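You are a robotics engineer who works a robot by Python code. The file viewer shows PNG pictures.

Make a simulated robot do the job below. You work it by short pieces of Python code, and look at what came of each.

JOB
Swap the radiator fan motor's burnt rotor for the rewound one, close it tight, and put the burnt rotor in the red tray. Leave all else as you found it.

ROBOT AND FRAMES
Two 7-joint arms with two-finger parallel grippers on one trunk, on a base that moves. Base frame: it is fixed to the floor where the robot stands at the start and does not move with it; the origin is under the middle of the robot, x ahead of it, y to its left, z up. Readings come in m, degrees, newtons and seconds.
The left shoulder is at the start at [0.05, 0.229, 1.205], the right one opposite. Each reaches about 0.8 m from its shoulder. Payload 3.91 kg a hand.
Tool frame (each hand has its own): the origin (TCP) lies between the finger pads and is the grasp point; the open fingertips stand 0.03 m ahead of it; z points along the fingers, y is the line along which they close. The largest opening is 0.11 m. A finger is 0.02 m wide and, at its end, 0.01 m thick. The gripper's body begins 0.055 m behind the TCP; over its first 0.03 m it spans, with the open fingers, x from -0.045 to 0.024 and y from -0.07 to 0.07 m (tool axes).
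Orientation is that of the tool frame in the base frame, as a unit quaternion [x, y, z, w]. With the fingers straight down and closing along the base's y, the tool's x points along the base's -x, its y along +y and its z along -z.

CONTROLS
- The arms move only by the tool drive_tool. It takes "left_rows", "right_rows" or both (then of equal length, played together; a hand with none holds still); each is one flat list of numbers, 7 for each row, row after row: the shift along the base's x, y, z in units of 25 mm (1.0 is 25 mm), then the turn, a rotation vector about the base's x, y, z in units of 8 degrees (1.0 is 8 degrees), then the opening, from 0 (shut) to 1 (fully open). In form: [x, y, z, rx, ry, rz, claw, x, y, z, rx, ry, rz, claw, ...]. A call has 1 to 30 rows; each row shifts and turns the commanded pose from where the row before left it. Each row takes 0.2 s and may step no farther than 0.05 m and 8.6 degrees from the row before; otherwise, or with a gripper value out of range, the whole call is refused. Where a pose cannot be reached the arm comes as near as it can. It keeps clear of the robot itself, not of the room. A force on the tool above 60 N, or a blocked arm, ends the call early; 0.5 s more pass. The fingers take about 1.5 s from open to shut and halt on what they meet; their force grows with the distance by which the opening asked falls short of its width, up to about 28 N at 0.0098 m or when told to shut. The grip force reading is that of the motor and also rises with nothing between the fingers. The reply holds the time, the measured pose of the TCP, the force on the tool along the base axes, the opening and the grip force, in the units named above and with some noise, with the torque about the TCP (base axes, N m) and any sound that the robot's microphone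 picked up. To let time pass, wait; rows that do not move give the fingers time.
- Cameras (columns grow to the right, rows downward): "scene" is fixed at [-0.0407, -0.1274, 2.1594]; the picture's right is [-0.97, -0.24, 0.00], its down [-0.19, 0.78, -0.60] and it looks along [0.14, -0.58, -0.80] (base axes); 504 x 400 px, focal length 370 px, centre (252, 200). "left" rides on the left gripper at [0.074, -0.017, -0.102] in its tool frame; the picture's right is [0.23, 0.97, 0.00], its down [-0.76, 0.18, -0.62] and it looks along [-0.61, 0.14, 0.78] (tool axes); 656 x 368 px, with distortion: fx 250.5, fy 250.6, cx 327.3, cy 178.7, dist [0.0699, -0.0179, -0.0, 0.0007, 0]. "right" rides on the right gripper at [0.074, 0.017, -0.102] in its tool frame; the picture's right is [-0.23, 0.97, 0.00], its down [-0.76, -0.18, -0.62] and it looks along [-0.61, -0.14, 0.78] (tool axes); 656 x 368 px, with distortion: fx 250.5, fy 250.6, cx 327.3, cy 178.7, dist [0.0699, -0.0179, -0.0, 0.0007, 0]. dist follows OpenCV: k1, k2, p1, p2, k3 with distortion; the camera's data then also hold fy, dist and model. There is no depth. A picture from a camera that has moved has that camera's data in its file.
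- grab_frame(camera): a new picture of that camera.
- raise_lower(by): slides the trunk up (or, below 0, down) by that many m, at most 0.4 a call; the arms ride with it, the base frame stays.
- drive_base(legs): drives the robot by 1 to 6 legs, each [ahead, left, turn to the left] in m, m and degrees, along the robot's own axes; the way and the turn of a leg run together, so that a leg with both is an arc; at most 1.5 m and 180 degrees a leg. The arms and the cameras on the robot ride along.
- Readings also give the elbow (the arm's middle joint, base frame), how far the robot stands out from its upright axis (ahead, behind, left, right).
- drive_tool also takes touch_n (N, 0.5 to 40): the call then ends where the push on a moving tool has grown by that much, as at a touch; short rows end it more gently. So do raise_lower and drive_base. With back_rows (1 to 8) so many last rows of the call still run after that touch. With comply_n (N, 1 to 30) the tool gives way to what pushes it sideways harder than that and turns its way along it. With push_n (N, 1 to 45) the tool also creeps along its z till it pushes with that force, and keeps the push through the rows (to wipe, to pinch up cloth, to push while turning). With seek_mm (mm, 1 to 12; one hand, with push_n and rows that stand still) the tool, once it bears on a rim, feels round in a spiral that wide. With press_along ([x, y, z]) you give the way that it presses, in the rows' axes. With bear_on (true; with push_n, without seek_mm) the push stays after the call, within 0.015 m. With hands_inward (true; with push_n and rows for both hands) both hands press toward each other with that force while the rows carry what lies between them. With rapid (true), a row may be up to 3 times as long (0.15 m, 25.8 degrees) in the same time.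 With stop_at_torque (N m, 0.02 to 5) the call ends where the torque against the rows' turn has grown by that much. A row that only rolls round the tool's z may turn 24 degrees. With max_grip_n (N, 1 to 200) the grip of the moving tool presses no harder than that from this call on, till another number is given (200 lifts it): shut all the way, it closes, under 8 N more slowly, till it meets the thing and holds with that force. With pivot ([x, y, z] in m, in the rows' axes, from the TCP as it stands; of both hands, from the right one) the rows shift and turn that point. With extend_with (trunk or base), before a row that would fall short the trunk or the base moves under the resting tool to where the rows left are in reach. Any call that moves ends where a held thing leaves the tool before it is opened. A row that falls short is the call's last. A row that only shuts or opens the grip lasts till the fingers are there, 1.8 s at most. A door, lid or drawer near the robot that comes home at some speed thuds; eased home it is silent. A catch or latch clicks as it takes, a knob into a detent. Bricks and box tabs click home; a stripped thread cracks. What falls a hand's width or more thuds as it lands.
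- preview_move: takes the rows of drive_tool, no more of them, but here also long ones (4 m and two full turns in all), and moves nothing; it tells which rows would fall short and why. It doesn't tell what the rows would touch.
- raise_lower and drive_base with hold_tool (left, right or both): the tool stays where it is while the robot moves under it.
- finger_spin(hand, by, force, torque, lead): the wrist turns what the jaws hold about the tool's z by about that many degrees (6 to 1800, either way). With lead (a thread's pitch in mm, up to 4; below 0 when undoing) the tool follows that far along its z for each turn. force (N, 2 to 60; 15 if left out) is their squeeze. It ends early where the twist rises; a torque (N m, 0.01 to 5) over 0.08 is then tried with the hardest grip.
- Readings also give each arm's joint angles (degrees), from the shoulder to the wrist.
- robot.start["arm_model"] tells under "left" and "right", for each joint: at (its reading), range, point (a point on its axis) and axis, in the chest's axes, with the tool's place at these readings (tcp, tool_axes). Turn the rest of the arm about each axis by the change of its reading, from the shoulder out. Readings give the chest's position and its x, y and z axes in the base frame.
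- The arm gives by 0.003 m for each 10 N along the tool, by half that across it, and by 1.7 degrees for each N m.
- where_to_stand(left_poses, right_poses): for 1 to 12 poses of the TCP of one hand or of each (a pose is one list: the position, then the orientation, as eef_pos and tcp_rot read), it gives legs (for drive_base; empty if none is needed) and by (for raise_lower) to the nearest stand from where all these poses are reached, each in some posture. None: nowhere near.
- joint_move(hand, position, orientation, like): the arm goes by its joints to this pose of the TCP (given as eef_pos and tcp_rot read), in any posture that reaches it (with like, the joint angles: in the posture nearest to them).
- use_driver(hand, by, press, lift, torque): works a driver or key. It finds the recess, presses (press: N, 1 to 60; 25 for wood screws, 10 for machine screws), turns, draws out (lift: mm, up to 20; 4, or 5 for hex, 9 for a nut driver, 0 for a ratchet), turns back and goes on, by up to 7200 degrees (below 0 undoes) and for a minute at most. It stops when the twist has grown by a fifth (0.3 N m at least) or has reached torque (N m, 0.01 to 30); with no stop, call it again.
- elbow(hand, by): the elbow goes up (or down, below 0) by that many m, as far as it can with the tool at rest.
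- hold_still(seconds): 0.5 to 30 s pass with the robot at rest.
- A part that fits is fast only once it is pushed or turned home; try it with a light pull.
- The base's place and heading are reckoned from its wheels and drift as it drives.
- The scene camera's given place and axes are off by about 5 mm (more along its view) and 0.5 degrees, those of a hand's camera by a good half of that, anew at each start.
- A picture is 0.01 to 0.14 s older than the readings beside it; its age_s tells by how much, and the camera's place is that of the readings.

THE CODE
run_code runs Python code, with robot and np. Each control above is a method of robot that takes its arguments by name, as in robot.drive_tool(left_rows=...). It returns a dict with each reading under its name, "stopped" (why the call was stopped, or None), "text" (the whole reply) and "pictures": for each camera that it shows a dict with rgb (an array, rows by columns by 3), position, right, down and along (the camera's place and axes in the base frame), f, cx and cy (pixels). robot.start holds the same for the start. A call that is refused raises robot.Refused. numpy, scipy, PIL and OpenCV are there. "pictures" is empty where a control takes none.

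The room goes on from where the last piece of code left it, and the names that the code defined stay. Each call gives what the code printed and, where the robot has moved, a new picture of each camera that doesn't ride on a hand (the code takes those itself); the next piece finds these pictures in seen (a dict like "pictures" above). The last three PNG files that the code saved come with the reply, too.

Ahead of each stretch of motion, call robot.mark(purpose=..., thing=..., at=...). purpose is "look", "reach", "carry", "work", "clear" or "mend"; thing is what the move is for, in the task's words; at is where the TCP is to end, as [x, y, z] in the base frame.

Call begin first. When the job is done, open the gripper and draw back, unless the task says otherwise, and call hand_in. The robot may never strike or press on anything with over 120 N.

Request:
begin()

```text
The code runs in /workdir/runs/start0.
clock: 0.0
left_eef_pos: [0.349, -0.0454, 1.0537]
left_tcp_rot: [0.0, 1.0, 0.0, -0.001]
left_ft_force: [0.5, 0.0, 0.7]
left_torque: [0.0, 0.02, 0.03]
left_finger_gap: 0.1101
left_finger_force: 0.0
left_joint angles: [95.7, 8.3, -88.3, 103.6, -84.0, 91.1, -84.5]
left_elbow: [0.3558, 0.2548, 1.2349]
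right_eef_pos: [0.3251, -0.4512, 1.0848]
right_tcp_rot: [0.0, 1.0, 0.001, 0.0]
right_ft_force: [-1.0, -0.7, 0.4]
right_torque: [0.02, 0.03, -0.01]
right_finger_gap: 0.1101
right_finger_force: 0.1
right_joint angles: [45.3, 97.5, -35.6, 115.2, -80.9, 96.7, -159.1]
right_elbow: [0.0375, -0.537, 1.2411]
trunk travel left (down, up): [-0.425, 0.078]
robot x, y, heading: [0.0023, 0.0032, 0.1]
stands out: [0.413, 0.295, 0.303, 0.599]
chest position: [-0.0006, 0.0007, 1.2047]
chest axes: [[1.0, 0.0, 0.0], [0.0, 1.0, 0.0], [0.0, 0.0, 1.0]]
at 0 s; pictures: scene
```

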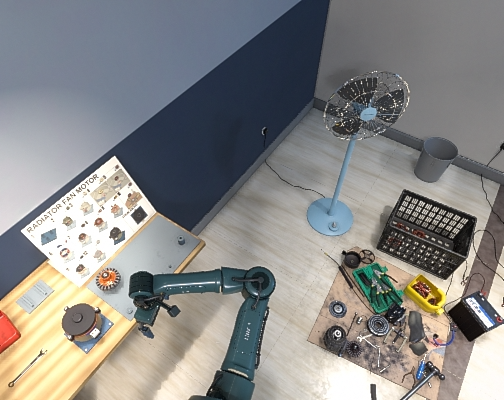

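```python
from PIL import Image
import cv2, json
print({k:(v if k not in('pictures','arm_model') else '...') for k,v in robot.start.items()})
print(robot.start['arm_model'])
def save(p,name,s=1):
    im=Image.fromarray(p['rgb'])
    if s!=1: im=im.resize((int(im.width*s),int(im.height*s)),Image.LANCZOS)
    im.save(name)
P={}
for c in ['scene','left','right']:
    r=robot.grab_frame(camera=c)
    P[c]=r['pictures'][c]
    print({k:v for k,v in P[c].items() if k!='rgb'})
    save(P[c],c+'.png',2.5 if c=='scene' else 2)
```

```text
{'stopped': None, 'text': 'clock: 0.0\nleft_eef_pos: [0.349, -0.0454, 1.0537]\nleft_tcp_rot: [0.0, 1.0, 0.0, -0.001]\nleft_ft_force: [0.5, 0.0, 0.7]\nleft_torque: [0.0, 0.02, 0.03]\nleft_finger_gap: 0.1101\nleft_finger_force: 0.0\nleft_joint angles: [95.7, 8.3, -88.3, 103.6, -84.0, 91.1, -84.5]\nleft_elbow: [0.3558, 0.2548, 1.2349]\nright_eef_pos: [0.3251, -0.4512, 1.0848]\nright_tcp_rot: [0.0, 1.0, 0.001, 0.0]\nright_ft_force: [-1.0, -0.7, 0.4]\nright_torque: [0.02, 0.03, -0.01]\nright_finger_gap: 0.1101\nright_finger_force: 0.1\nright_joint angles: [45.3, 97.5, -35.6, 115.2, -80.9, 96.7, -159.1]\nright_elbow: [0.0375, -0.537, 1.2411]\ntrunk travel left (down, up): [-0.425, 0.078]\nrobot x, y, heading: [0.0023, 0.0032, 0.1]\nstands out: [0.413, 0.295, 0.303, 0.599]\nchest position: [-0.0006, 0.0007, 1.2047]\nchest axes: [[1.0, 0.0, 0.0], [0.0, 1.0, 0.0], [0.0, 0.0, 1.0]]', 'clock': 0.0, 'left_eef_pos': [0.349, -0.0454, 1.0537], 'left_tcp_rot': [0.0, 1.0, 0.0, -0.001], 'left_ft_force': [0.5, 0.0, 0.7], 'left_torque': [0.0, 0.02, 0.03], 'left_finger_gap': 0.1101, 'left_finger_force': 0.0, 'left_joint angles': [95.7, 8.3, -88.3, 103.6, -84.0, 91.1, -84.5], 'left_elbow': [0.3558, 0.2548, 1.2349], 'right_eef_pos': [0.3251, -0.4512, 1.0848], 'right_tcp_rot':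 [0.0, 1.0, 0.001, 0.0], 'right_ft_force': [-1.0, -0.7, 0.4], 'right_torque': [0.02, 0.03, -0.01], 'right_finger_gap': 0.1101, 'right_finger_force': 0.1, 'right_joint angles': [45.3, 97.5, -35.6, 115.2, -80.9, 96.7, -159.1], 'right_elbow': [0.0375, -0.537, 1.2411], 'trunk travel left (down, up)': [-0.425, 0.078], 'robot x, y, heading': [0.0023, 0.0032, 0.1], 'stands out': [0.413, 0.295, 0.303, 0.599], 'chest position': [-0.0006, 0.0007, 1.2047], 'chest axes': [[1.0, 0.0, 0.0], [0.0, 1.0, 0.0], [0.0, 0.0, 1.0]], 'pictures': '...', 'arm_model': '...'}
{'left': {'at': [95.66, 8.33, -88.3, 103.65, -83.98, 91.12, -84.54], 'range': [[-66.0, 170.0], [-23.0, 147.0], [-147.0, 147.0], [2.0, 144.0], [-164.0, 164.0], [-115.0, 115.0], [-172.0, 172.0]], 'point': [[0.05, 0.1646, 0.0], [0.05, 0.229, 0.0], [0.1416, 0.2425, 0.0091], [0.3581, 0.2541, 0.0311], [0.3687, 0.1567, 0.0351], [0.3493, -0.0463, 0.0391], [0.3493, -0.0463, -0.0159]], 'axis': [[0.0, -1.0, 0.0], [-0.0986, 0.0, 0.9951], [-0.9846, -0.1448, -0.0976], [0.1028, -0.0293, -0.9943], [0.0951, 0.9953, -0.0195], [0.9955, -0.0951, 0.0003], [-0.0003, 0.0, 1.0]], 'slides': [False, False, False, False, False, False, False], 'tcp': [0.3494, -0.0463, -0.1509], 'tool_axes': [[-1.0, 0.0, -0.0003], [0.0, 1.0, 0.0], [0.0003, 0.0, -1.0]]}, 'right': {'at': [45.27, 97.5, -35.56, 115.23, -80.93, 96.69, -159.12], 'range': [[-66.0, 170.0], [-23.0, 147.0], [-147.0, 147.0], [2.0, 144.0], [-164.0, 164.0], [-115.0, 115.0], [-172.0, 172.0]], 'point': [[0.05, -0.1646, 0.0], [0.05, -0.229, 0.0], [0.0414, -0.3212, 0.0085], [0.0409, -0.5379, 0.0319], [0.1367, -0.5225, 0.0463], [0.326, -0.4503, 0.07], [0.326, -0.4503, 0.015]], 'axis': [[0.0, -1.0, 0.0], [-0.7038, 0.0, -0.7104], [-0.0928, -0.9914, 0.0919], [-0.1637, 0.1063, 0.9808], [0.928, 0.3539, 0.1166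], [-0.3563, 0.9344, 0.0], [0.0001, 0.0001, -1.0]], 'slides': [False, False, False, False, False, False, False], 'tcp': [0.326, -0.4503, -0.12], 'tool_axes': [[-1.0, 0.0, -0.0001], [0.0, 1.0, 0.0001], [0.0001, 0.0001, -1.0]]}}
{'position': array([-0.0407, -0.1274,  2.1594]), 'right': array([-0.9719, -0.2356,  0.    ]), 'down': array([-0.1882,  0.7763, -0.6016]), 'along': array([ 0.1417, -0.5847, -0.7988]), 'f': 369.5, 'cx': 252.0, 'cy': 200.0, 'age_s': 0.041}
{'position': array([ 0.2754, -0.0628,  1.1583]), 'right': array([-2.279e-01,  9.736e-01,  2.000e-04]), 'down': array([0.7614, 0.1781, 0.6234]), 'along': array([ 0.6069,  0.1423, -0.7819]), 'f': 250.5, 'cx': 327.3, 'cy': 178.7, 'fy': 250.6, 'dist': array([ 0.0699, -0.0179, -0.    ,  0.0007,  0.    ]), 'model': 'radial', 'age_s': 0.038}
{'position': array([ 0.2517, -0.4324,  1.1874]), 'right': array([2.278e-01, 9.736e-01, 4.000e-04]), 'down': array([ 0.7609, -0.1784,  0.6239]), 'along': array([ 0.6075, -0.1419, -0.7815]), 'f': 250.5, 'cx': 327.3, 'cy': 178.7, 'fy': 250.6, 'dist': array([ 0.0699, -0.0179, -0.    ,  0.0007,  0.    ]), 'model': 'radial', 'age_s': 0.038}
at 0 s; pictures: scene.png, left.png, right.png
```

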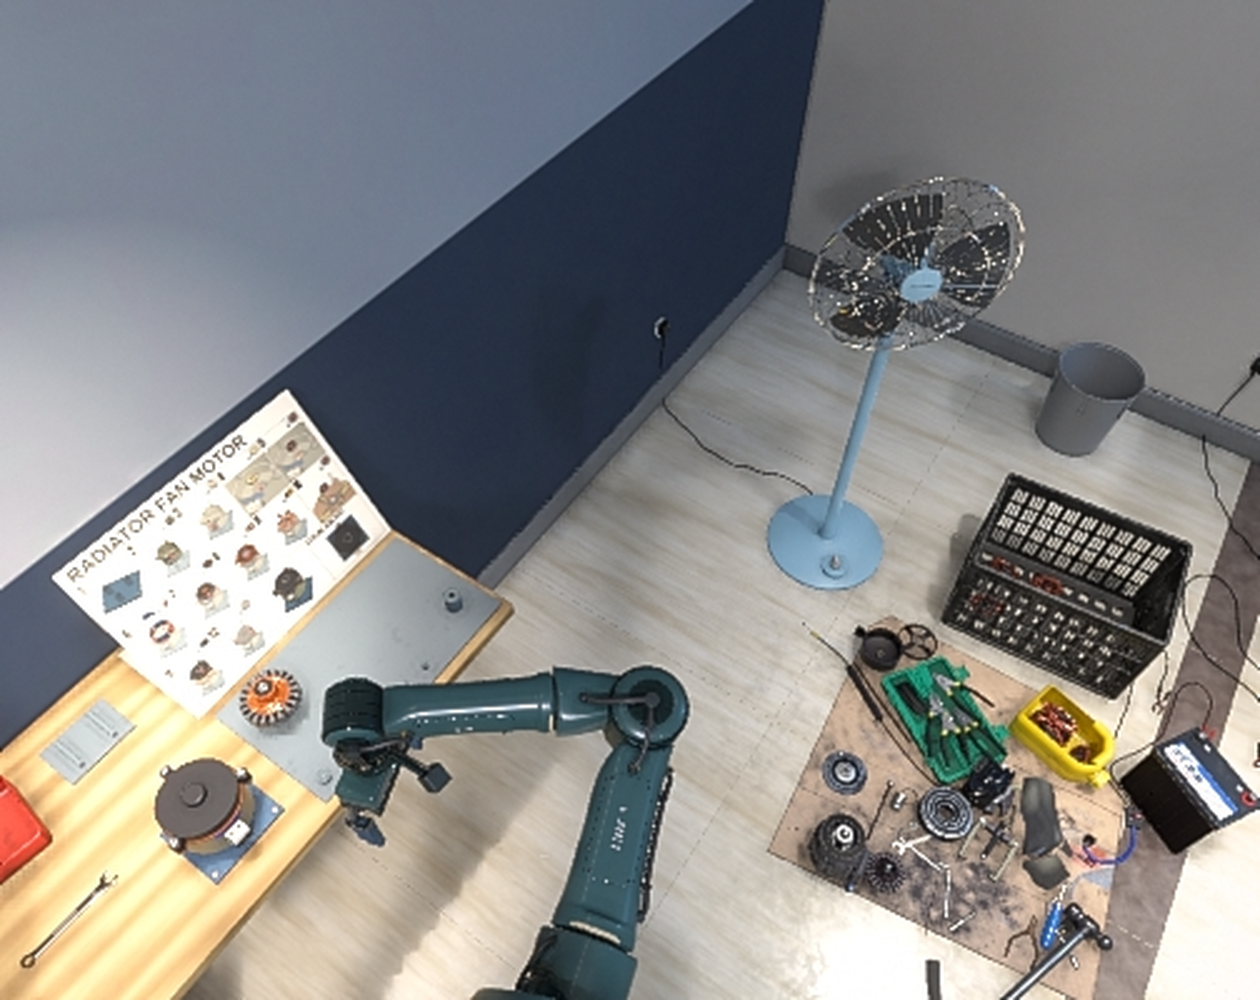

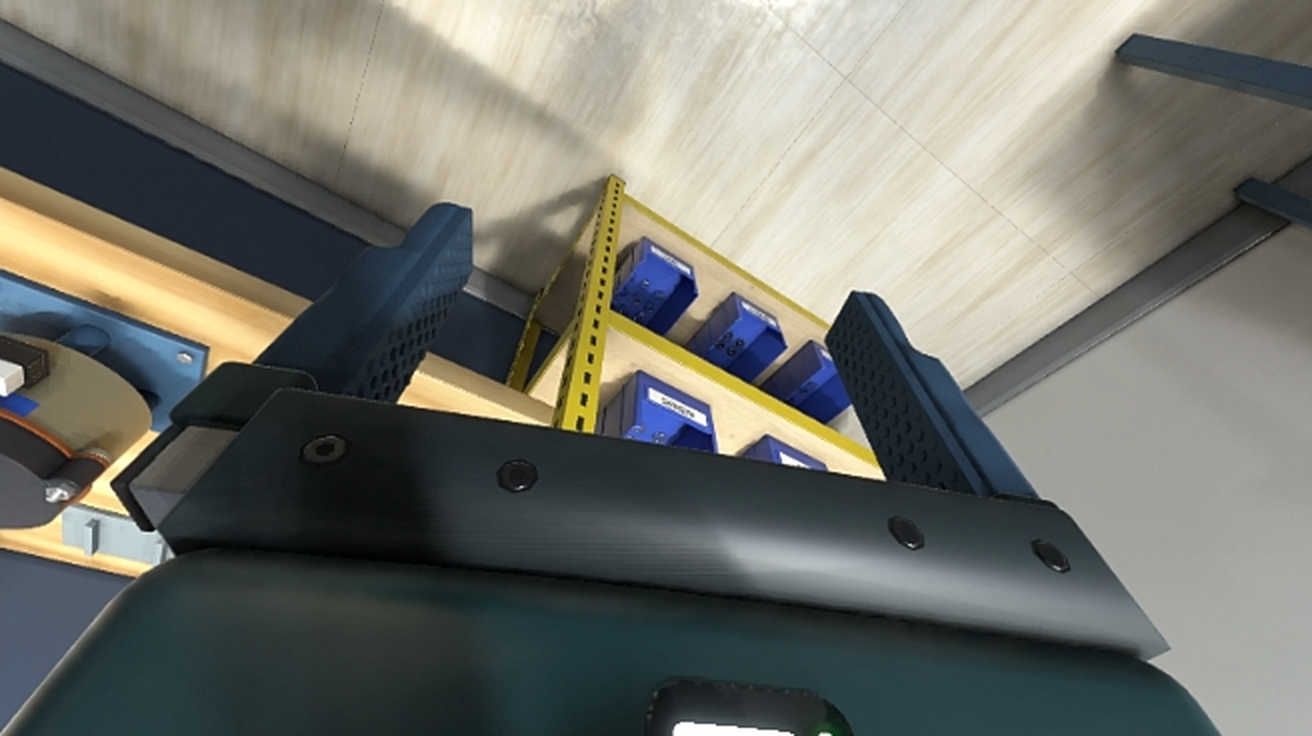

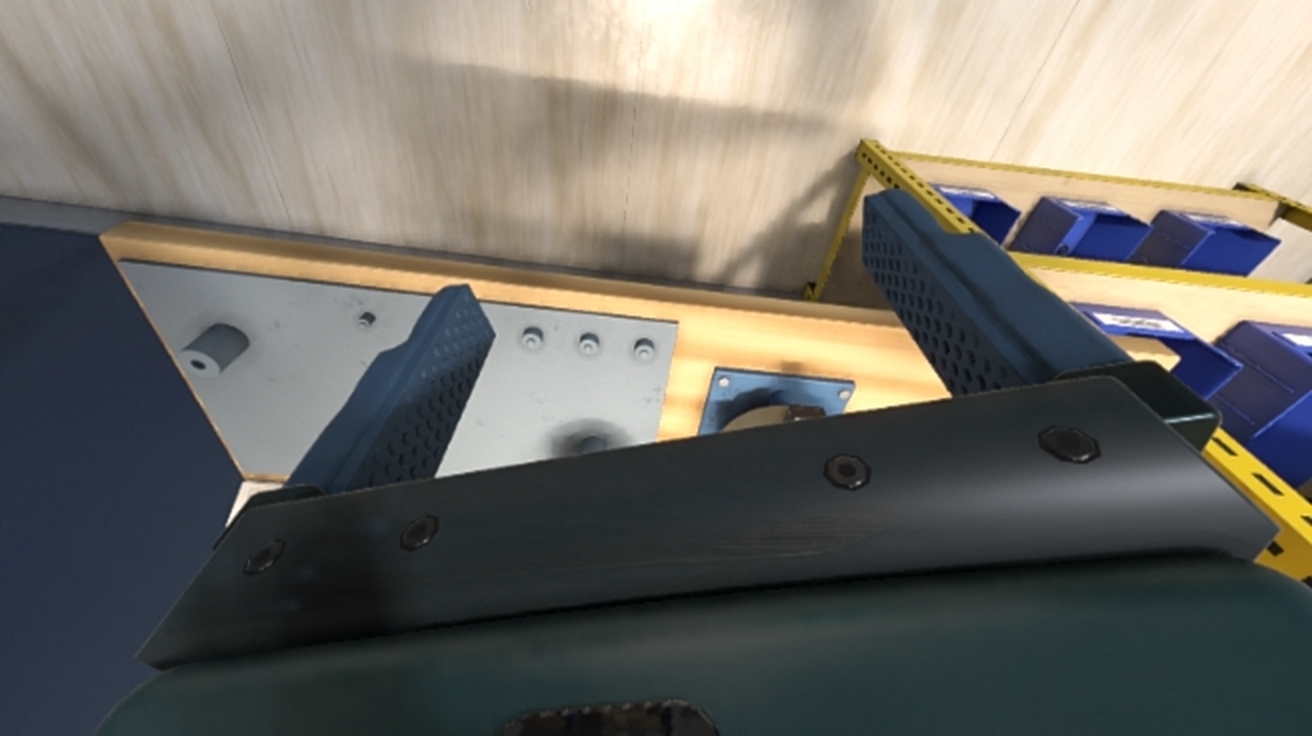

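```python
def avg(cam,n=6):
    ims=[];
    for i in range(n):
        p=robot.grab_frame(camera=cam)['pictures'][cam]; ims.append(p['rgb'].astype(np.float32))
    q=dict(p); q['rgb']=np.clip(np.mean(ims,0),0,255).astype(np.uint8); return q
S=avg('scene',10)
def crop(p,box,name,s=6):
    im=Image.fromarray(p['rgb']).crop(box); im=im.resize((int(im.width*s),int(im.height*s)),Image.BICUBIC); im.save(name)
crop(S,(0,140,215,400),'a.png',5)
src=np.float32([[21,230],[115,156],[157,212],[80,287]])
dst=np.float32([[0,0],[1300,0],[1300,900],[0,900]])
H=cv2.getPerspectiveTransform(src,dst)
Image.fromarray(cv2.warpPerspective(S['rgb'],H,(1300,900),flags=cv2.INTER_CUBIC)).save('b.png')
```

```text
at 0 s; pictures: a.png, b.png
```

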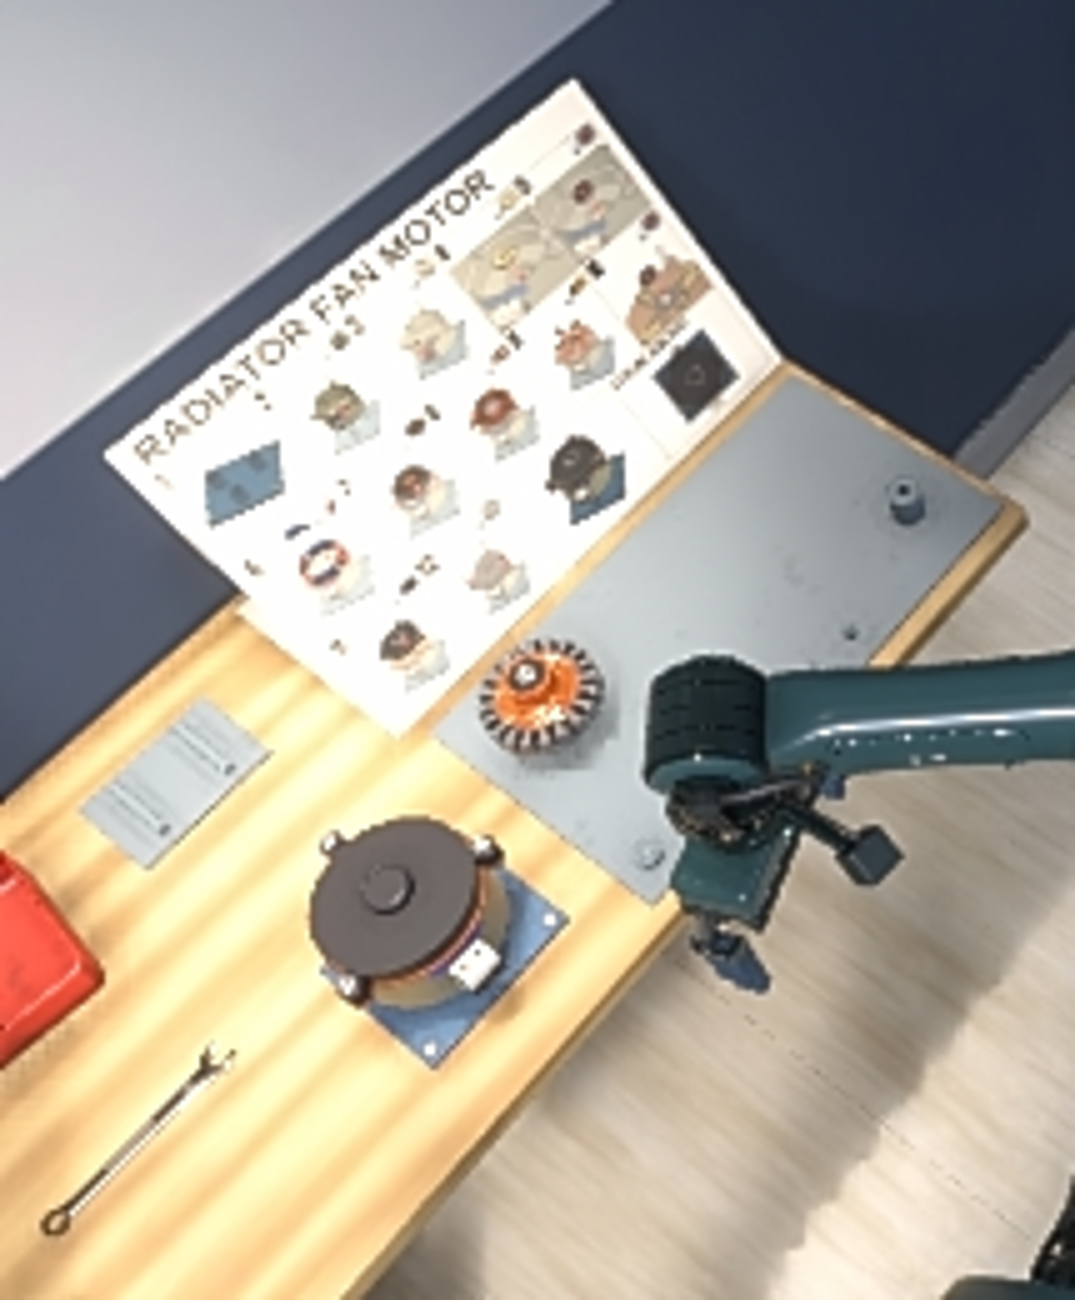

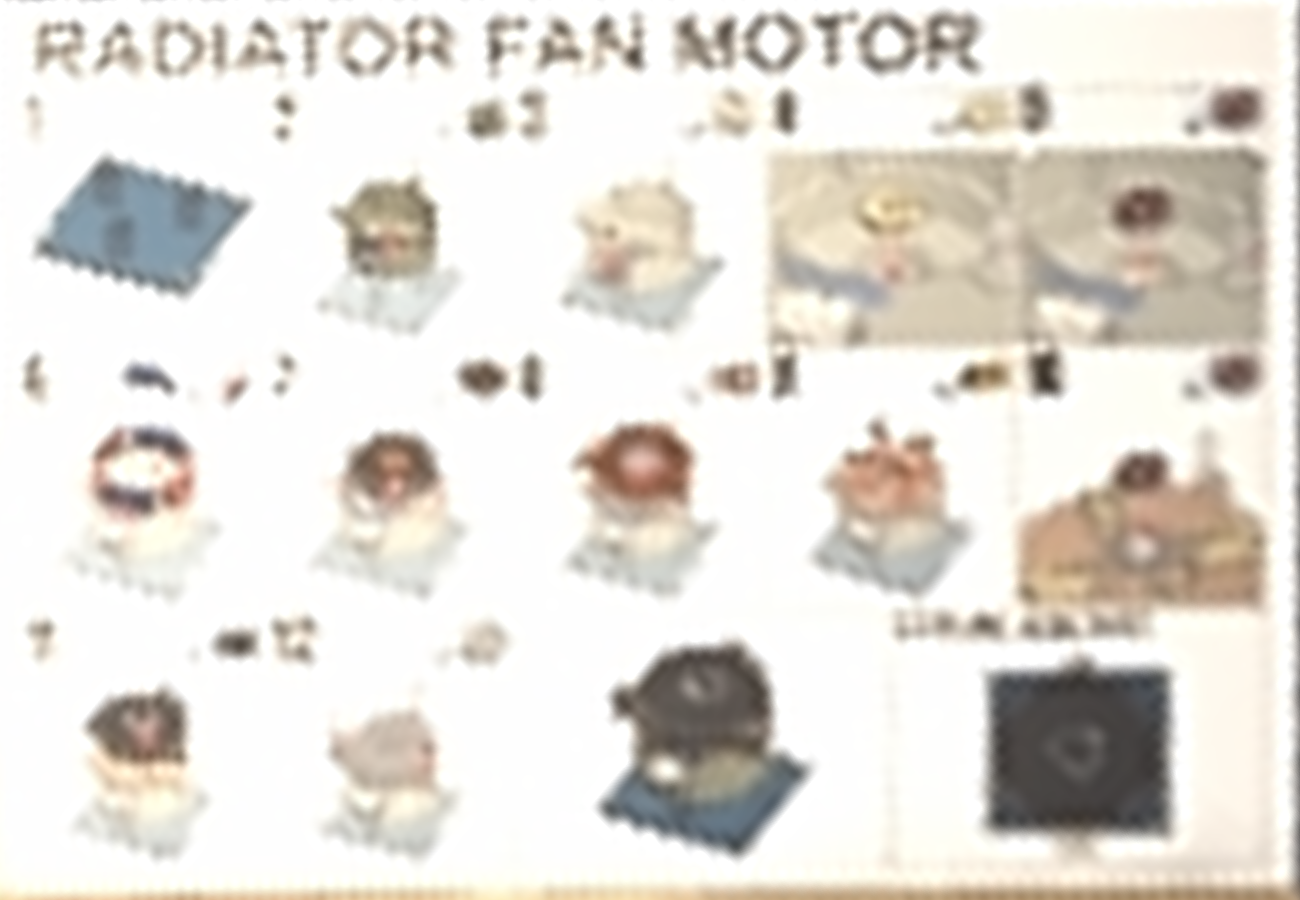

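```python
from scipy.spatial.transform import Rotation as Rot
np.set_printoptions(precision=4,suppress=True)
def ray(p,u,v):
    if 'dist' in p:
        K=np.array([[p['f'],0,p['cx']],[0,p['fy'],p['cy']],[0,0,1]])
        x,y=cv2.undistortPointsIter(np.array([[[u,v]]],float),K,np.array(p['dist']),None,None,(3,50,1e-9))[0,0]
    else:
        x=(u-p['cx'])/p['f']; y=(v-p['cy'])/p['f']
    d=x*np.array(p['right'])+y*np.array(p['down'])+np.array(p['along'])
    return np.array(p['position']),d/np.linalg.norm(d)
def onz(p,u,v,z):
    o,d=ray(p,u,v); return o+d*(z-o[2])/d[2]
def tri(*obs):
    A=np.zeros((3,3));b=np.zeros(3);rs=[]
    for p,u,v in obs:
        o,d=ray(p,u,v);M=np.eye(3)-np.outer(d,d);A+=M;b+=M@o;rs.append((o,M))
    X=np.linalg.solve(A,b)
    return X,[round(float(np.linalg.norm(M@(X-o))),4) for o,M in rs]
def proj(p,X):
    X=np.atleast_2d(X)-np.array(p['position'])
    x=X@np.array(p['right']);y=X@np.array(p['down']);z=X@np.array(p['along'])
    x=x/z;y=y/z
    if 'dist' in p:
        k1,k2,p1,p2,k3=p['dist'];r2=x*x+y*y;f=1+k1*r2+k2*r2*r2
        x,y=x*f+2*p1*x*y+p2*(r2+2*x*x),y*f+p1*(r2+2*y*y)+2*p2*x*y
        return np.c_[p['cx']+p['f']*x,p['cy']+p['fy']*y]
    return np.c_[p['cx']+p['f']*x,p['cy']+p['f']*y]
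sc=lambda u,v:(S,u/5,140+v/5)
rc=lambda u,v:(P['right'],u/2,v/2)
print(tri(sc(550,919),rc(723,381)))
print(tri(sc(431,1049),rc(844,395)))
print(tri(sc(903,490),rc(199,364)))
print(tri(sc(650,853),rc(644,350)))
print(tri(sc(655,905),rc(678,322)))
print(tri(sc(1003,503),rc(120,260)))
print(tri(sc(431,1049),(P['left'],184/2,357/2)))
```

```text
(array([ 0.5543, -0.4375,  0.8471]), [0.0033, 0.0033])
(array([ 0.59  , -0.3355,  0.8527]), [0.0029, 0.0029])
(array([ 0.4089, -0.7985,  0.9027]), [0.0032, 0.0032])
(array([ 0.5051, -0.4984,  0.8468]), [0.0029, 0.0029])
(array([ 0.4897, -0.466 ,  0.8368]), [0.0024, 0.0024])
(array([ 0.3385, -0.8231,  0.8688]), [0.003, 0.003])
(array([ 0.5765, -0.3318,  0.8709]), [0.0028, 0.0028])
at 0 s; pictures: none, as the robot has not moved
```

```python
z=0.86
for n,uv in dict(edge_a=(345,1298),edge_b=(1025,520),back_r=(785,362),back_l=(5,800),posterBL=(398,737),plateFR=(568,918),plateFL=(436,1068),spanner_open=(218,1057),spanner_ring=(55,1223),tray=(100,980),rackA=(150,868),rackB=(270,752),rackC=(203,698),matFL=(655,905),matBL=(435,738),peg=(907,512),pin=(851,635),cup=(650,855)).items():
    print(n,onz(*sc(*uv),z))
print('motor',onz(*sc(385,885),0.98),'rotor',onz(*sc(525,675),0.95))
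print(tri(rc(644,350),sc(650,853)))
print(tri(rc(844,395),(P['left'],184/2,357/2)))
print(tri(rc(844,395),(P['left'],184/2,357/2),sc(431,1049)))
for uv in [(100,235),(678,322),(120,260),(850,320)]:
    print(uv,onz(*rc(*uv),0.86))
# top view
def topview(p,z,x0,x1,y0,y1,res):
    xs=np.arange(x1,x0,-res);ys=np.arange(y1,y0,-res)
    X,Y=np.meshgrid(xs,ys,indexing='ij')
    uv=proj(p,np.c_[X.ravel(),Y.ravel(),np.full(X.size,z)]).astype(np.float32)
    return cv2.remap(p['rgb'],uv[:,0].reshape(X.shape),uv[:,1].reshape(X.shape),cv2.INTER_CUBIC)
Image.fromarray(topview(S,0.86,0.0,1.2,-1.1,0.1,0.001)).save('a.png')
```

```text
edge_a [ 0.5622 -0.1837  0.86  ]
edge_b [ 0.3219 -0.8175  0.86  ]
back_r [ 0.5706 -0.9176  0.86  ]
back_l [ 0.9741 -0.4173  0.86  ]
posterBL [ 0.7196 -0.5294  0.86  ]
plateFR [ 0.5346 -0.4351  0.86  ]
plateFL [ 0.5749 -0.3218  0.86  ]
spanner_open [ 0.721  -0.2936  0.86  ]
spanner_ring [ 0.7649 -0.1785  0.86  ]
tray [ 0.8288 -0.3198  0.86  ]
rackA [ 0.8413 -0.3975  0.86  ]
rackB [ 0.8061 -0.4962  0.86  ]
rackC [ 0.8791 -0.523   0.86  ]
matFL [ 0.4791 -0.458   0.86  ]
matBL [ 0.6923 -0.5352  0.86  ]
peg [ 0.4172 -0.8021  0.86  ]
pin [ 0.4212 -0.6881  0.86  ]
cup [ 0.498  -0.4905  0.86  ]
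motor [ 0.6059 -0.3984  0.98  ] rotor [ 0.603  -0.5652  0.95  ]
(array([ 0.5051, -0.4984,  0.8468]), [0.0029, 0.0029])
(array([ 0.582 , -0.3402,  0.863 ]), [0.0003, 0.0003])
(array([ 0.5822, -0.337 ,  0.863 ]), [0.0031, 0.0028, 0.0054])
(100, 235) [ 0.3197 -0.8292  0.86  ]
(678, 322) [ 0.4755 -0.4657  0.86  ]
(120, 260) [ 0.3378 -0.8326  0.86  ]
(850, 320) [ 0.5046 -0.3347  0.86  ]
at 0 s; pictures: a.png
```

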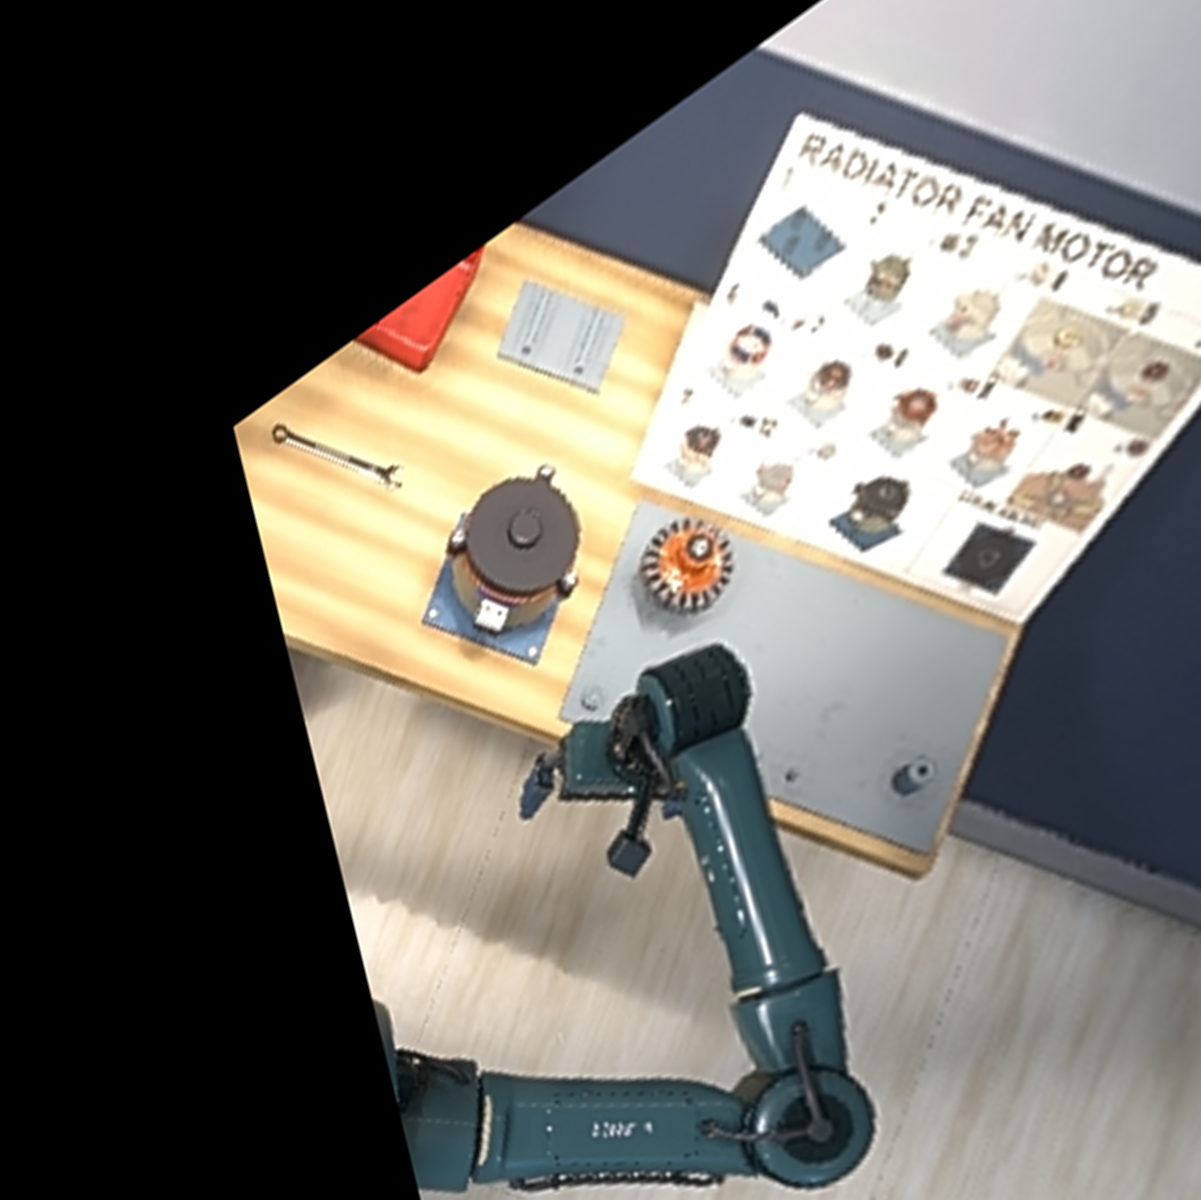

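```python
a=onz(*sc(345,1298),0.86);b=onz(*sc(1025,520),0.86)
t=(a-b)/np.linalg.norm(a-b);n=np.array([t[1],-t[0],0]);print(t,n,np.degrees(np.arctan2(n[1],n[0])))
def nt(X): return np.array([X@n,X@t,X[2]])
BL=onz(*sc(398,737),0.86);BR=onz(*sc(785,362),0.86);print(nt(BL),nt(BR))
for uv,B in [((105,455),BL),((575,78),BR)]:
    o,d=ray(*sc(*uv));s=(B@t-o@t)/(d@t);print(nt(o+s*d))
def W(nn,tt,z): return n*nn+t*tt+np.array([0,0,z])
def down(yaw): # yaw deg of the hand (0: camera toward -x)
    return Rot.from_euler('z',yaw,degrees=True)*Rot.from_quat([0,1,0,0])
q=list(down(-20.5).as_quat())
print(robot.where_to_stand(right_poses=[list(W(0.707,-0.158,0.95))+q,list(W(0.707,-0.158,1.1))+q,list(W(0.67,-0.6,0.9))+q,list(W(0.8,-0.5,0.9))+q],left_poses=[list(W(0.707,-0.158,0.95))+q,list(W(0.775,0.04,0.87))+q,list(W(0.95,0.1,0.92))+q]))
crop(P['left'],(0,120,160,310),'a.png',6)
crop(P['right'],(40,100,460,260),'b.png',3.5)
```

```text
[0.3544 0.9351 0.    ] [ 0.9351 -0.3544  0.    ] -20.757859295233402
[ 0.8605 -0.24    0.86  ] [ 0.8587 -0.6559  0.86  ]
[ 0.9947 -0.24    1.1338]
[ 1.005  -0.6559  1.1236]
{'stopped': None, 'text': 'legs: [[0.375, -0.225, 0.0], [0.0, 0.0, -15.0]]\nby: -0.1', 'legs': [[0.375, -0.225, 0.0], [0.0, 0.0, -15.0]], 'by': -0.1, 'pictures': {}}
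at 0 s; pictures: scene, a.png, b.png
```

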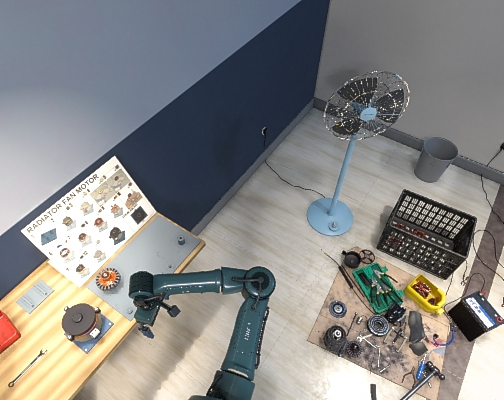

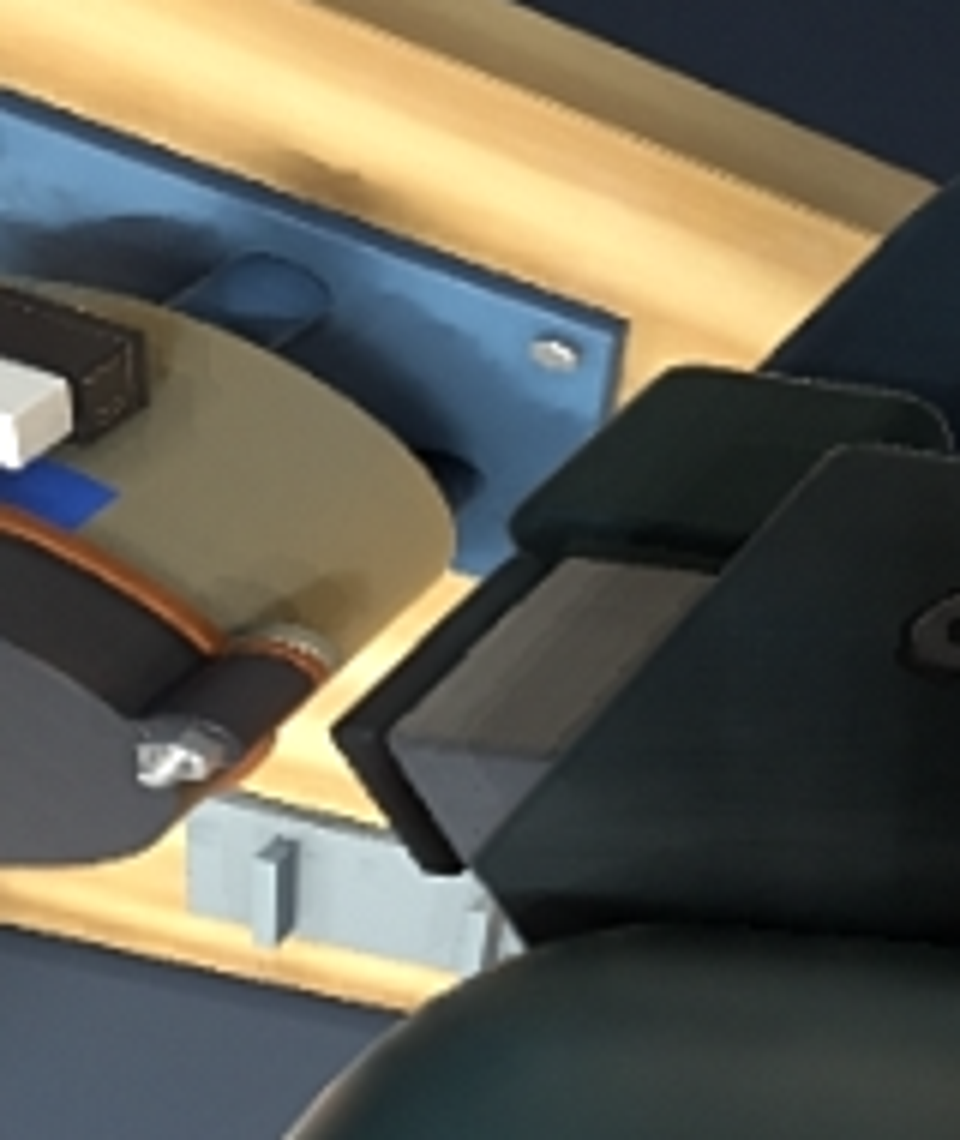

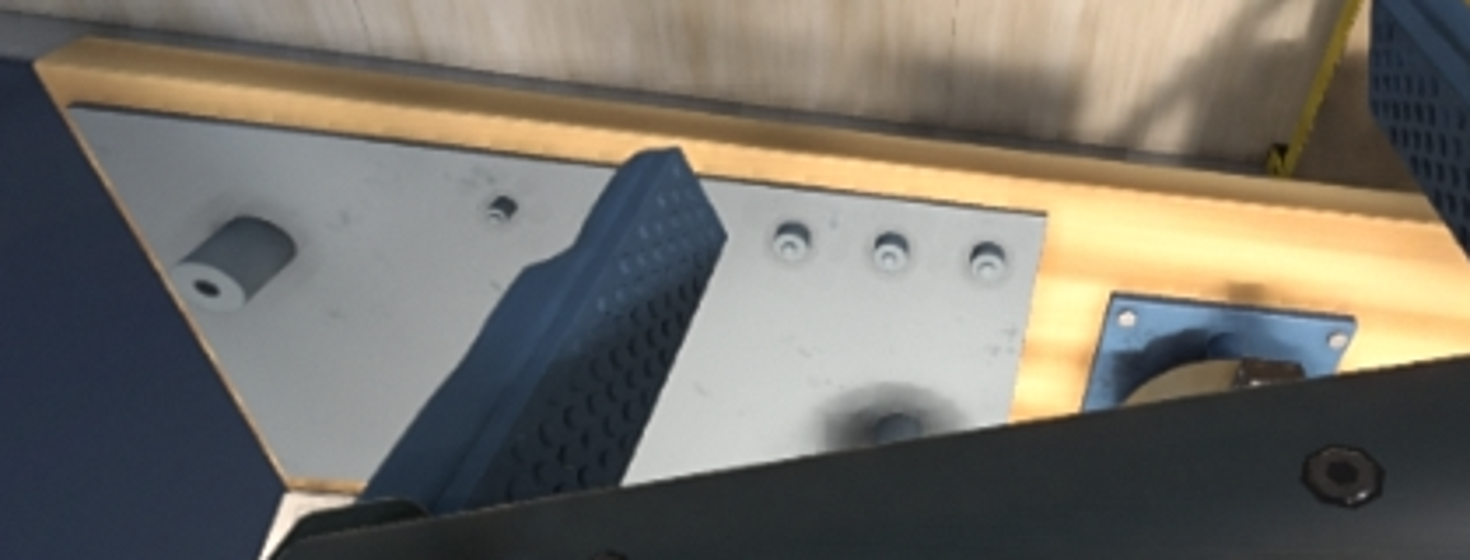

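```python
ez=np.array([0,0,1.0])
ST={'r':robot.start}
def upd(r):
    if 'left_eef_pos' in r: ST['r']=r
    return r
def pose(h):
    r=ST['r']; return np.array(r[h+'_eef_pos']),Rot.from_quat(r[h+'_tcp_rot'])
CMD={h:pose(h) for h in('left','right')}; OP={'left':1.0,'right':1.0}
def sync(h=None):
    for k in ([h] if h else ['left','right']): CMD[k]=pose(k)
def brief(r,hs=('left','right')):
    print('t',r.get('clock'),'stopped:',r.get('stopped'))
    for h in hs:
        print(' ',h,'nt',nt(np.array(r[h+'_eef_pos'])),'F',r[h+'_ft_force'],'T',r[h+'_torque'],'gap',r[h+'_finger_gap'],'gf',r[h+'_finger_force'],'J',r[h+'_joint angles'])
    std=('clock','left_','right_','trunk travel','robot x','stands out','chest ')
    for l in r['text'].split('\n'):
        if not l.startswith(std): print('  >',l)
def path_rows(h,wps,N=None,vmax=0.04,wmax=7.5,ease=True,smooth=0):
    # wps: list of (pos,rot,open); returns rows along a polyline (corner-smoothed), eased
    p0,R0=CMD[h]; pts=[(p0,R0,OP[h])]
    for p,R,o in wps:
        pts.append((pts[-1][0] if p is None else np.array(p,float),pts[-1][1] if R is None else R,pts[-1][2] if o is None else o))
    L=[max(np.linalg.norm(b[0]-a[0])/vmax,np.degrees((b[1]*a[1].inv()).magnitude())/wmax,1e-6) for a,b in zip(pts,pts[1:])]
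    cum=np.r_[0,np.cumsum(L)];T=cum[-1]
    if N is None: N=max(1,int(np.ceil(T+(1.0 if ease and T>1.5 else 0))))
    w=np.ones(N)
    if ease and N>=3 and N>=T+1: w[0]=w[-1]=0.5
    ss=np.cumsum(w)/w.sum()*T
    def at(s):
        s=min(max(s,0),T);i=min(np.searchsorted(cum,s,side='right')-1,len(L)-1);f=(s-cum[i])/L[i];a,b=pts[i],pts[i+1]
        return a[0]+f*(b[0]-a[0]),Rot.from_rotvec(f*(b[1]*a[1].inv()).as_rotvec())*a[1],a[2]+f*(b[2]-a[2])
    rows=[];pp,RR=p0,R0
    for s in ss:
        p,R,o=at(s)
        if smooth:
            k=min(smooth,s,T-s); p=np.mean([at(s+x*k)[0] for x in np.linspace(-1,1,7)],0)
        rows.append(list((p-pp)/0.025)+list(np.degrees((R*RR.inv()).as_rotvec())/8)+[float(min(1,max(0,o)))]);pp,RR=p,R
    return rows,(pp,RR),pts[-1][2]
def flat(rows): return [float(x) for r in rows for x in r]
def move(left=None,right=None,N=None,vmax=0.04,wmax=7.5,smooth=0,still=0,preview=False,quiet=False,ease=True,**kw):
    d={h:w for h,w in(('left',left),('right',right)) if w is not None}
    if N is None: N=max(len(path_rows(h,w,None,vmax,wmax,ease)[0]) for h,w in d.items())
    out={h:path_rows(h,w,N,vmax,wmax,ease,smooth) for h,w in d.items()}
    rows={h:o[0]+[[0]*6+[o[0][-1][6]]]*still for h,o in out.items()}
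    if preview:
        r=robot.preview_move(**{h+'_rows':flat(v[:30]) for h,v in rows.items()});print(N,r['text']);return r
    for i in range(0,N+still,30):
        r=upd(robot.drive_tool(**{h+'_rows':flat(v[i:i+30]) for h,v in rows.items()},**kw))
        if r['stopped']: break
    for h,o in out.items():
        CMD[h]=o[1];OP[h]=o[2]
        if r['stopped']: sync(h)
    if not quiet: brief(r,list(d))
    return r
HD=np.degrees(np.arctan2(n[1],n[0]))
def ori(yaw=0,tilt=0,hd=None): # yaw relative to bench; tilt>0: fingers lean forward
    return Rot.from_euler('z',(HD if hd is None else hd)+yaw,degrees=True)*Rot.from_euler('y',-tilt,degrees=True)*Rot.from_quat([0,1,0,0])
print(ori(0,40,0).as_matrix())
Lw=[([0.36,0.20,1.13],ori(0,10,0),1)];Rw=[([0.48,-0.265,1.13],ori(0,38,0),1)]
move(left=Lw,right=Rw,preview=True)
```

```text
[[-0.766   0.      0.6428]
 [ 0.      1.      0.    ]
 [-0.6428  0.     -0.766 ]]
8 every row is in reach
at 0 s; pictures: scene
```

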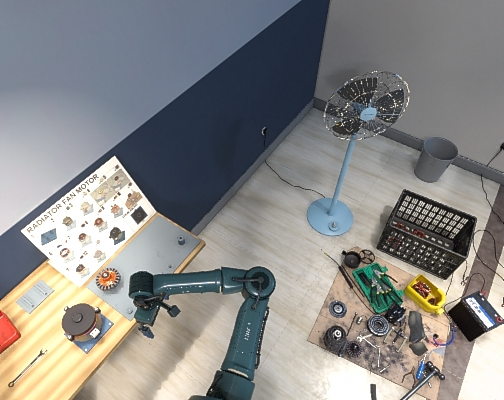

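```python
robot.mark(purpose='look',thing='radiator fan motor and its poster',at=list(W(0.80,-0.465,1.13)))
r=move(left=Lw,right=Rw)
th=np.radians(HD);V=np.array([[np.sin(th),-(1-np.cos(th))],[1-np.cos(th),np.sin(th)]])/th
leg=np.linalg.solve(V,W(0.32,-0.20,0)[:2]);print(leg)
r=upd(robot.drive_base(legs=[[float(leg[0]),float(leg[1]),float(HD)]]));sync();print(r['text'])
def shot(c,name=None,s=2,nn=3,flip=True):
    p=avg(c,nn)
    if name:
        im=Image.fromarray(p['rgb']);im=im.resize((int(im.width*s),int(im.height*s)),Image.LANCZOS)
        if flip and c!='scene': im=im.rotate(180)
        im.save(name)
    return p
R1=shot('right','a.png');L1=shot('left','b.png')
```

```text
t 2.1 stopped: None
  left nt [0.2652 0.3131 1.1312] F [-0.3, -0.5, 0.0] T [0.01, -0.01, -0.02] gap 0.1101 gf 0.1 J [102.6, 56.7, -79.2, 128.5, -80.6, 99.1, -107.5]
  right nt [ 0.5439 -0.0762  1.1325] F [0.2, -0.2, 0.5] T [-0.01, -0.02, -0.01] gap 0.1101 gf 0.1 J [60.9, 55.5, -38.5, 123.3, -122.6, 98.7, -131.0]
  > left joints allow a turn about the tool's z of: [60.0, -280.0]
  > right joints allow a turn about the tool's z of: [310.0, -40.0]
[ 0.2803 -0.2558]
clock: 5.3
left_eef_pos: [0.6344, -0.2375, 1.1309]
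left_tcp_rot: [0.176, 0.981, -0.016, 0.085]
left_ft_force: [0.2, 0.3, -0.2]
left_torque: [0.01, 0.0, -0.01]
left_finger_gap: 0.1101
left_finger_force: 0.0
left_joint angles: [102.5, 56.5, -79.3, 128.5, -80.7, 99.1, -107.3]
left_elbow: [0.6108, 0.0681, 1.2473]
right_eef_pos: [0.5883, -0.7152, 1.1336]
right_tcp_rot: [0.165, 0.931, -0.06, 0.319]
right_ft_force: [-0.6, -0.3, 0.4]
right_torque: [-0.01, 0.01, 0.0]
right_finger_gap: 0.1101
right_finger_force: 0.1
right_joint angles: [60.9, 55.5, -38.5, 123.3, -122.5, 98.7, -131.1]
right_elbow: [0.2685, -0.8229, 1.1292]
trunk travel left (down, up): [-0.425, 0.078]
robot x, y, heading: [0.2299, -0.3025, -19.9]
stands out: [0.507, 0.295, 0.539, 0.551]
chest position: [0.2283, -0.3018, 1.2055]
chest axes: [[0.9393, -0.343, -0.0002], [0.343, 0.9393, 0.0002], [0.0001, -0.0003, 1.0]]
at 5 s; pictures: scene, a.png, b.png
```

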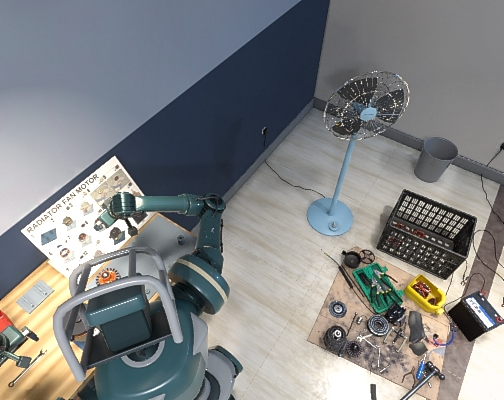

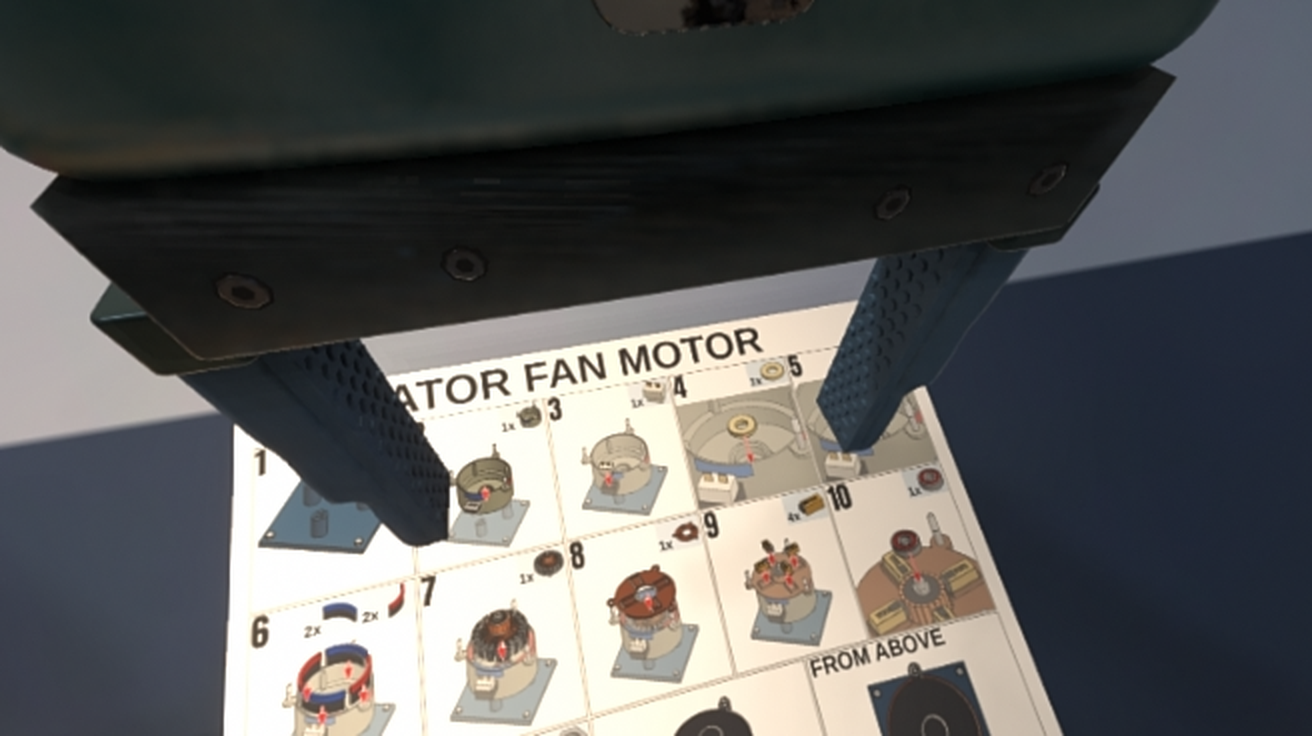

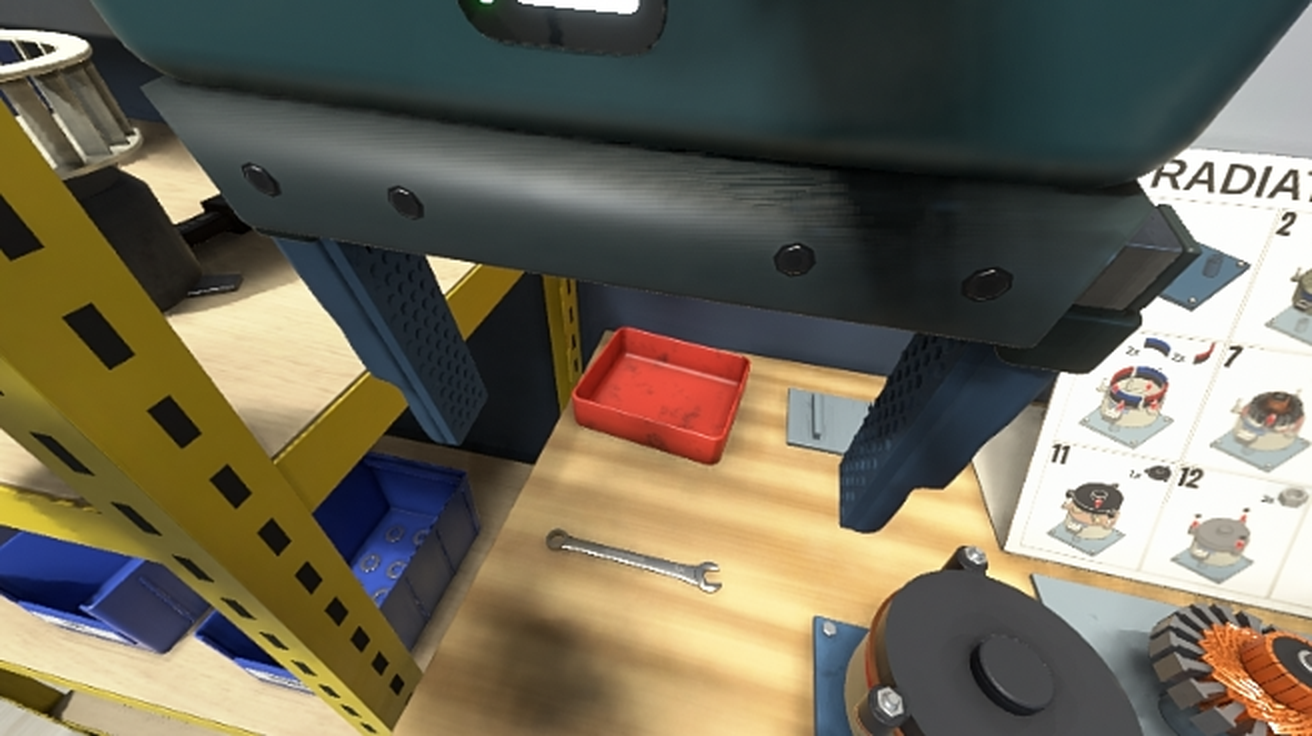

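```python
R1=avg('right',8);L1=avg('left',8)
def fcrop(p,box,name,s=4): # box in flipped 2x coordinates
    im=Image.fromarray(p['rgb']).rotate(180).crop([int(v/2) for v in box]);im.resize((int(im.width*s),int(im.height*s)),Image.BICUBIC).save(name)
def fl(p,u,v): return (p,655.5-u/2,367.5-v/2)
fcrop(R1,(660,340,1020,700),'a.png',7)
fcrop(R1,(230,380,720,736),'b.png',6)
fcrop(L1,(1000,320,1312,620),'c.png',7)
for uv in [(1120,610)]: pass
print('post foot',nt(onz(P['left'],617/2,178/2,0)),nt(onz(P['right'],866/2,143/2,0)))
for nme,uv in dict(trayFL=(580,425),trayFR=(718,462),ring=(555,541),open=(708,577),benchBL=(610,332),benchL=(420,690),rackFL=(787,445),platescrew=(829,628)).items():
    print(nme,nt(onz(*fl(L1,*uv),0.86)))
print(nt(np.array(ST['r']['left_elbow'])),nt(np.array(ST['r']['right_elbow'])))
```

```text
post foot [0.659  0.1907 0.    ] [0.6618 0.1956 0.    ]
trayFL [0.8922 0.1185 0.86  ]
trayFR [ 0.8827 -0.0168  0.86  ]
ring [0.7728 0.0951 0.86  ]
open [ 0.7742 -0.0247  0.86  ]
benchBL [1.0422 0.1355 0.86  ]
benchL [0.6612 0.136  0.86  ]
rackFL [ 0.9203 -0.0768  0.86  ]
platescrew [ 0.7606 -0.111   0.86  ]
[0.547  0.2802 1.2473] [ 0.5427 -0.6743  1.1292]
at 5 s; pictures: a.png, b.png, c.png
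```

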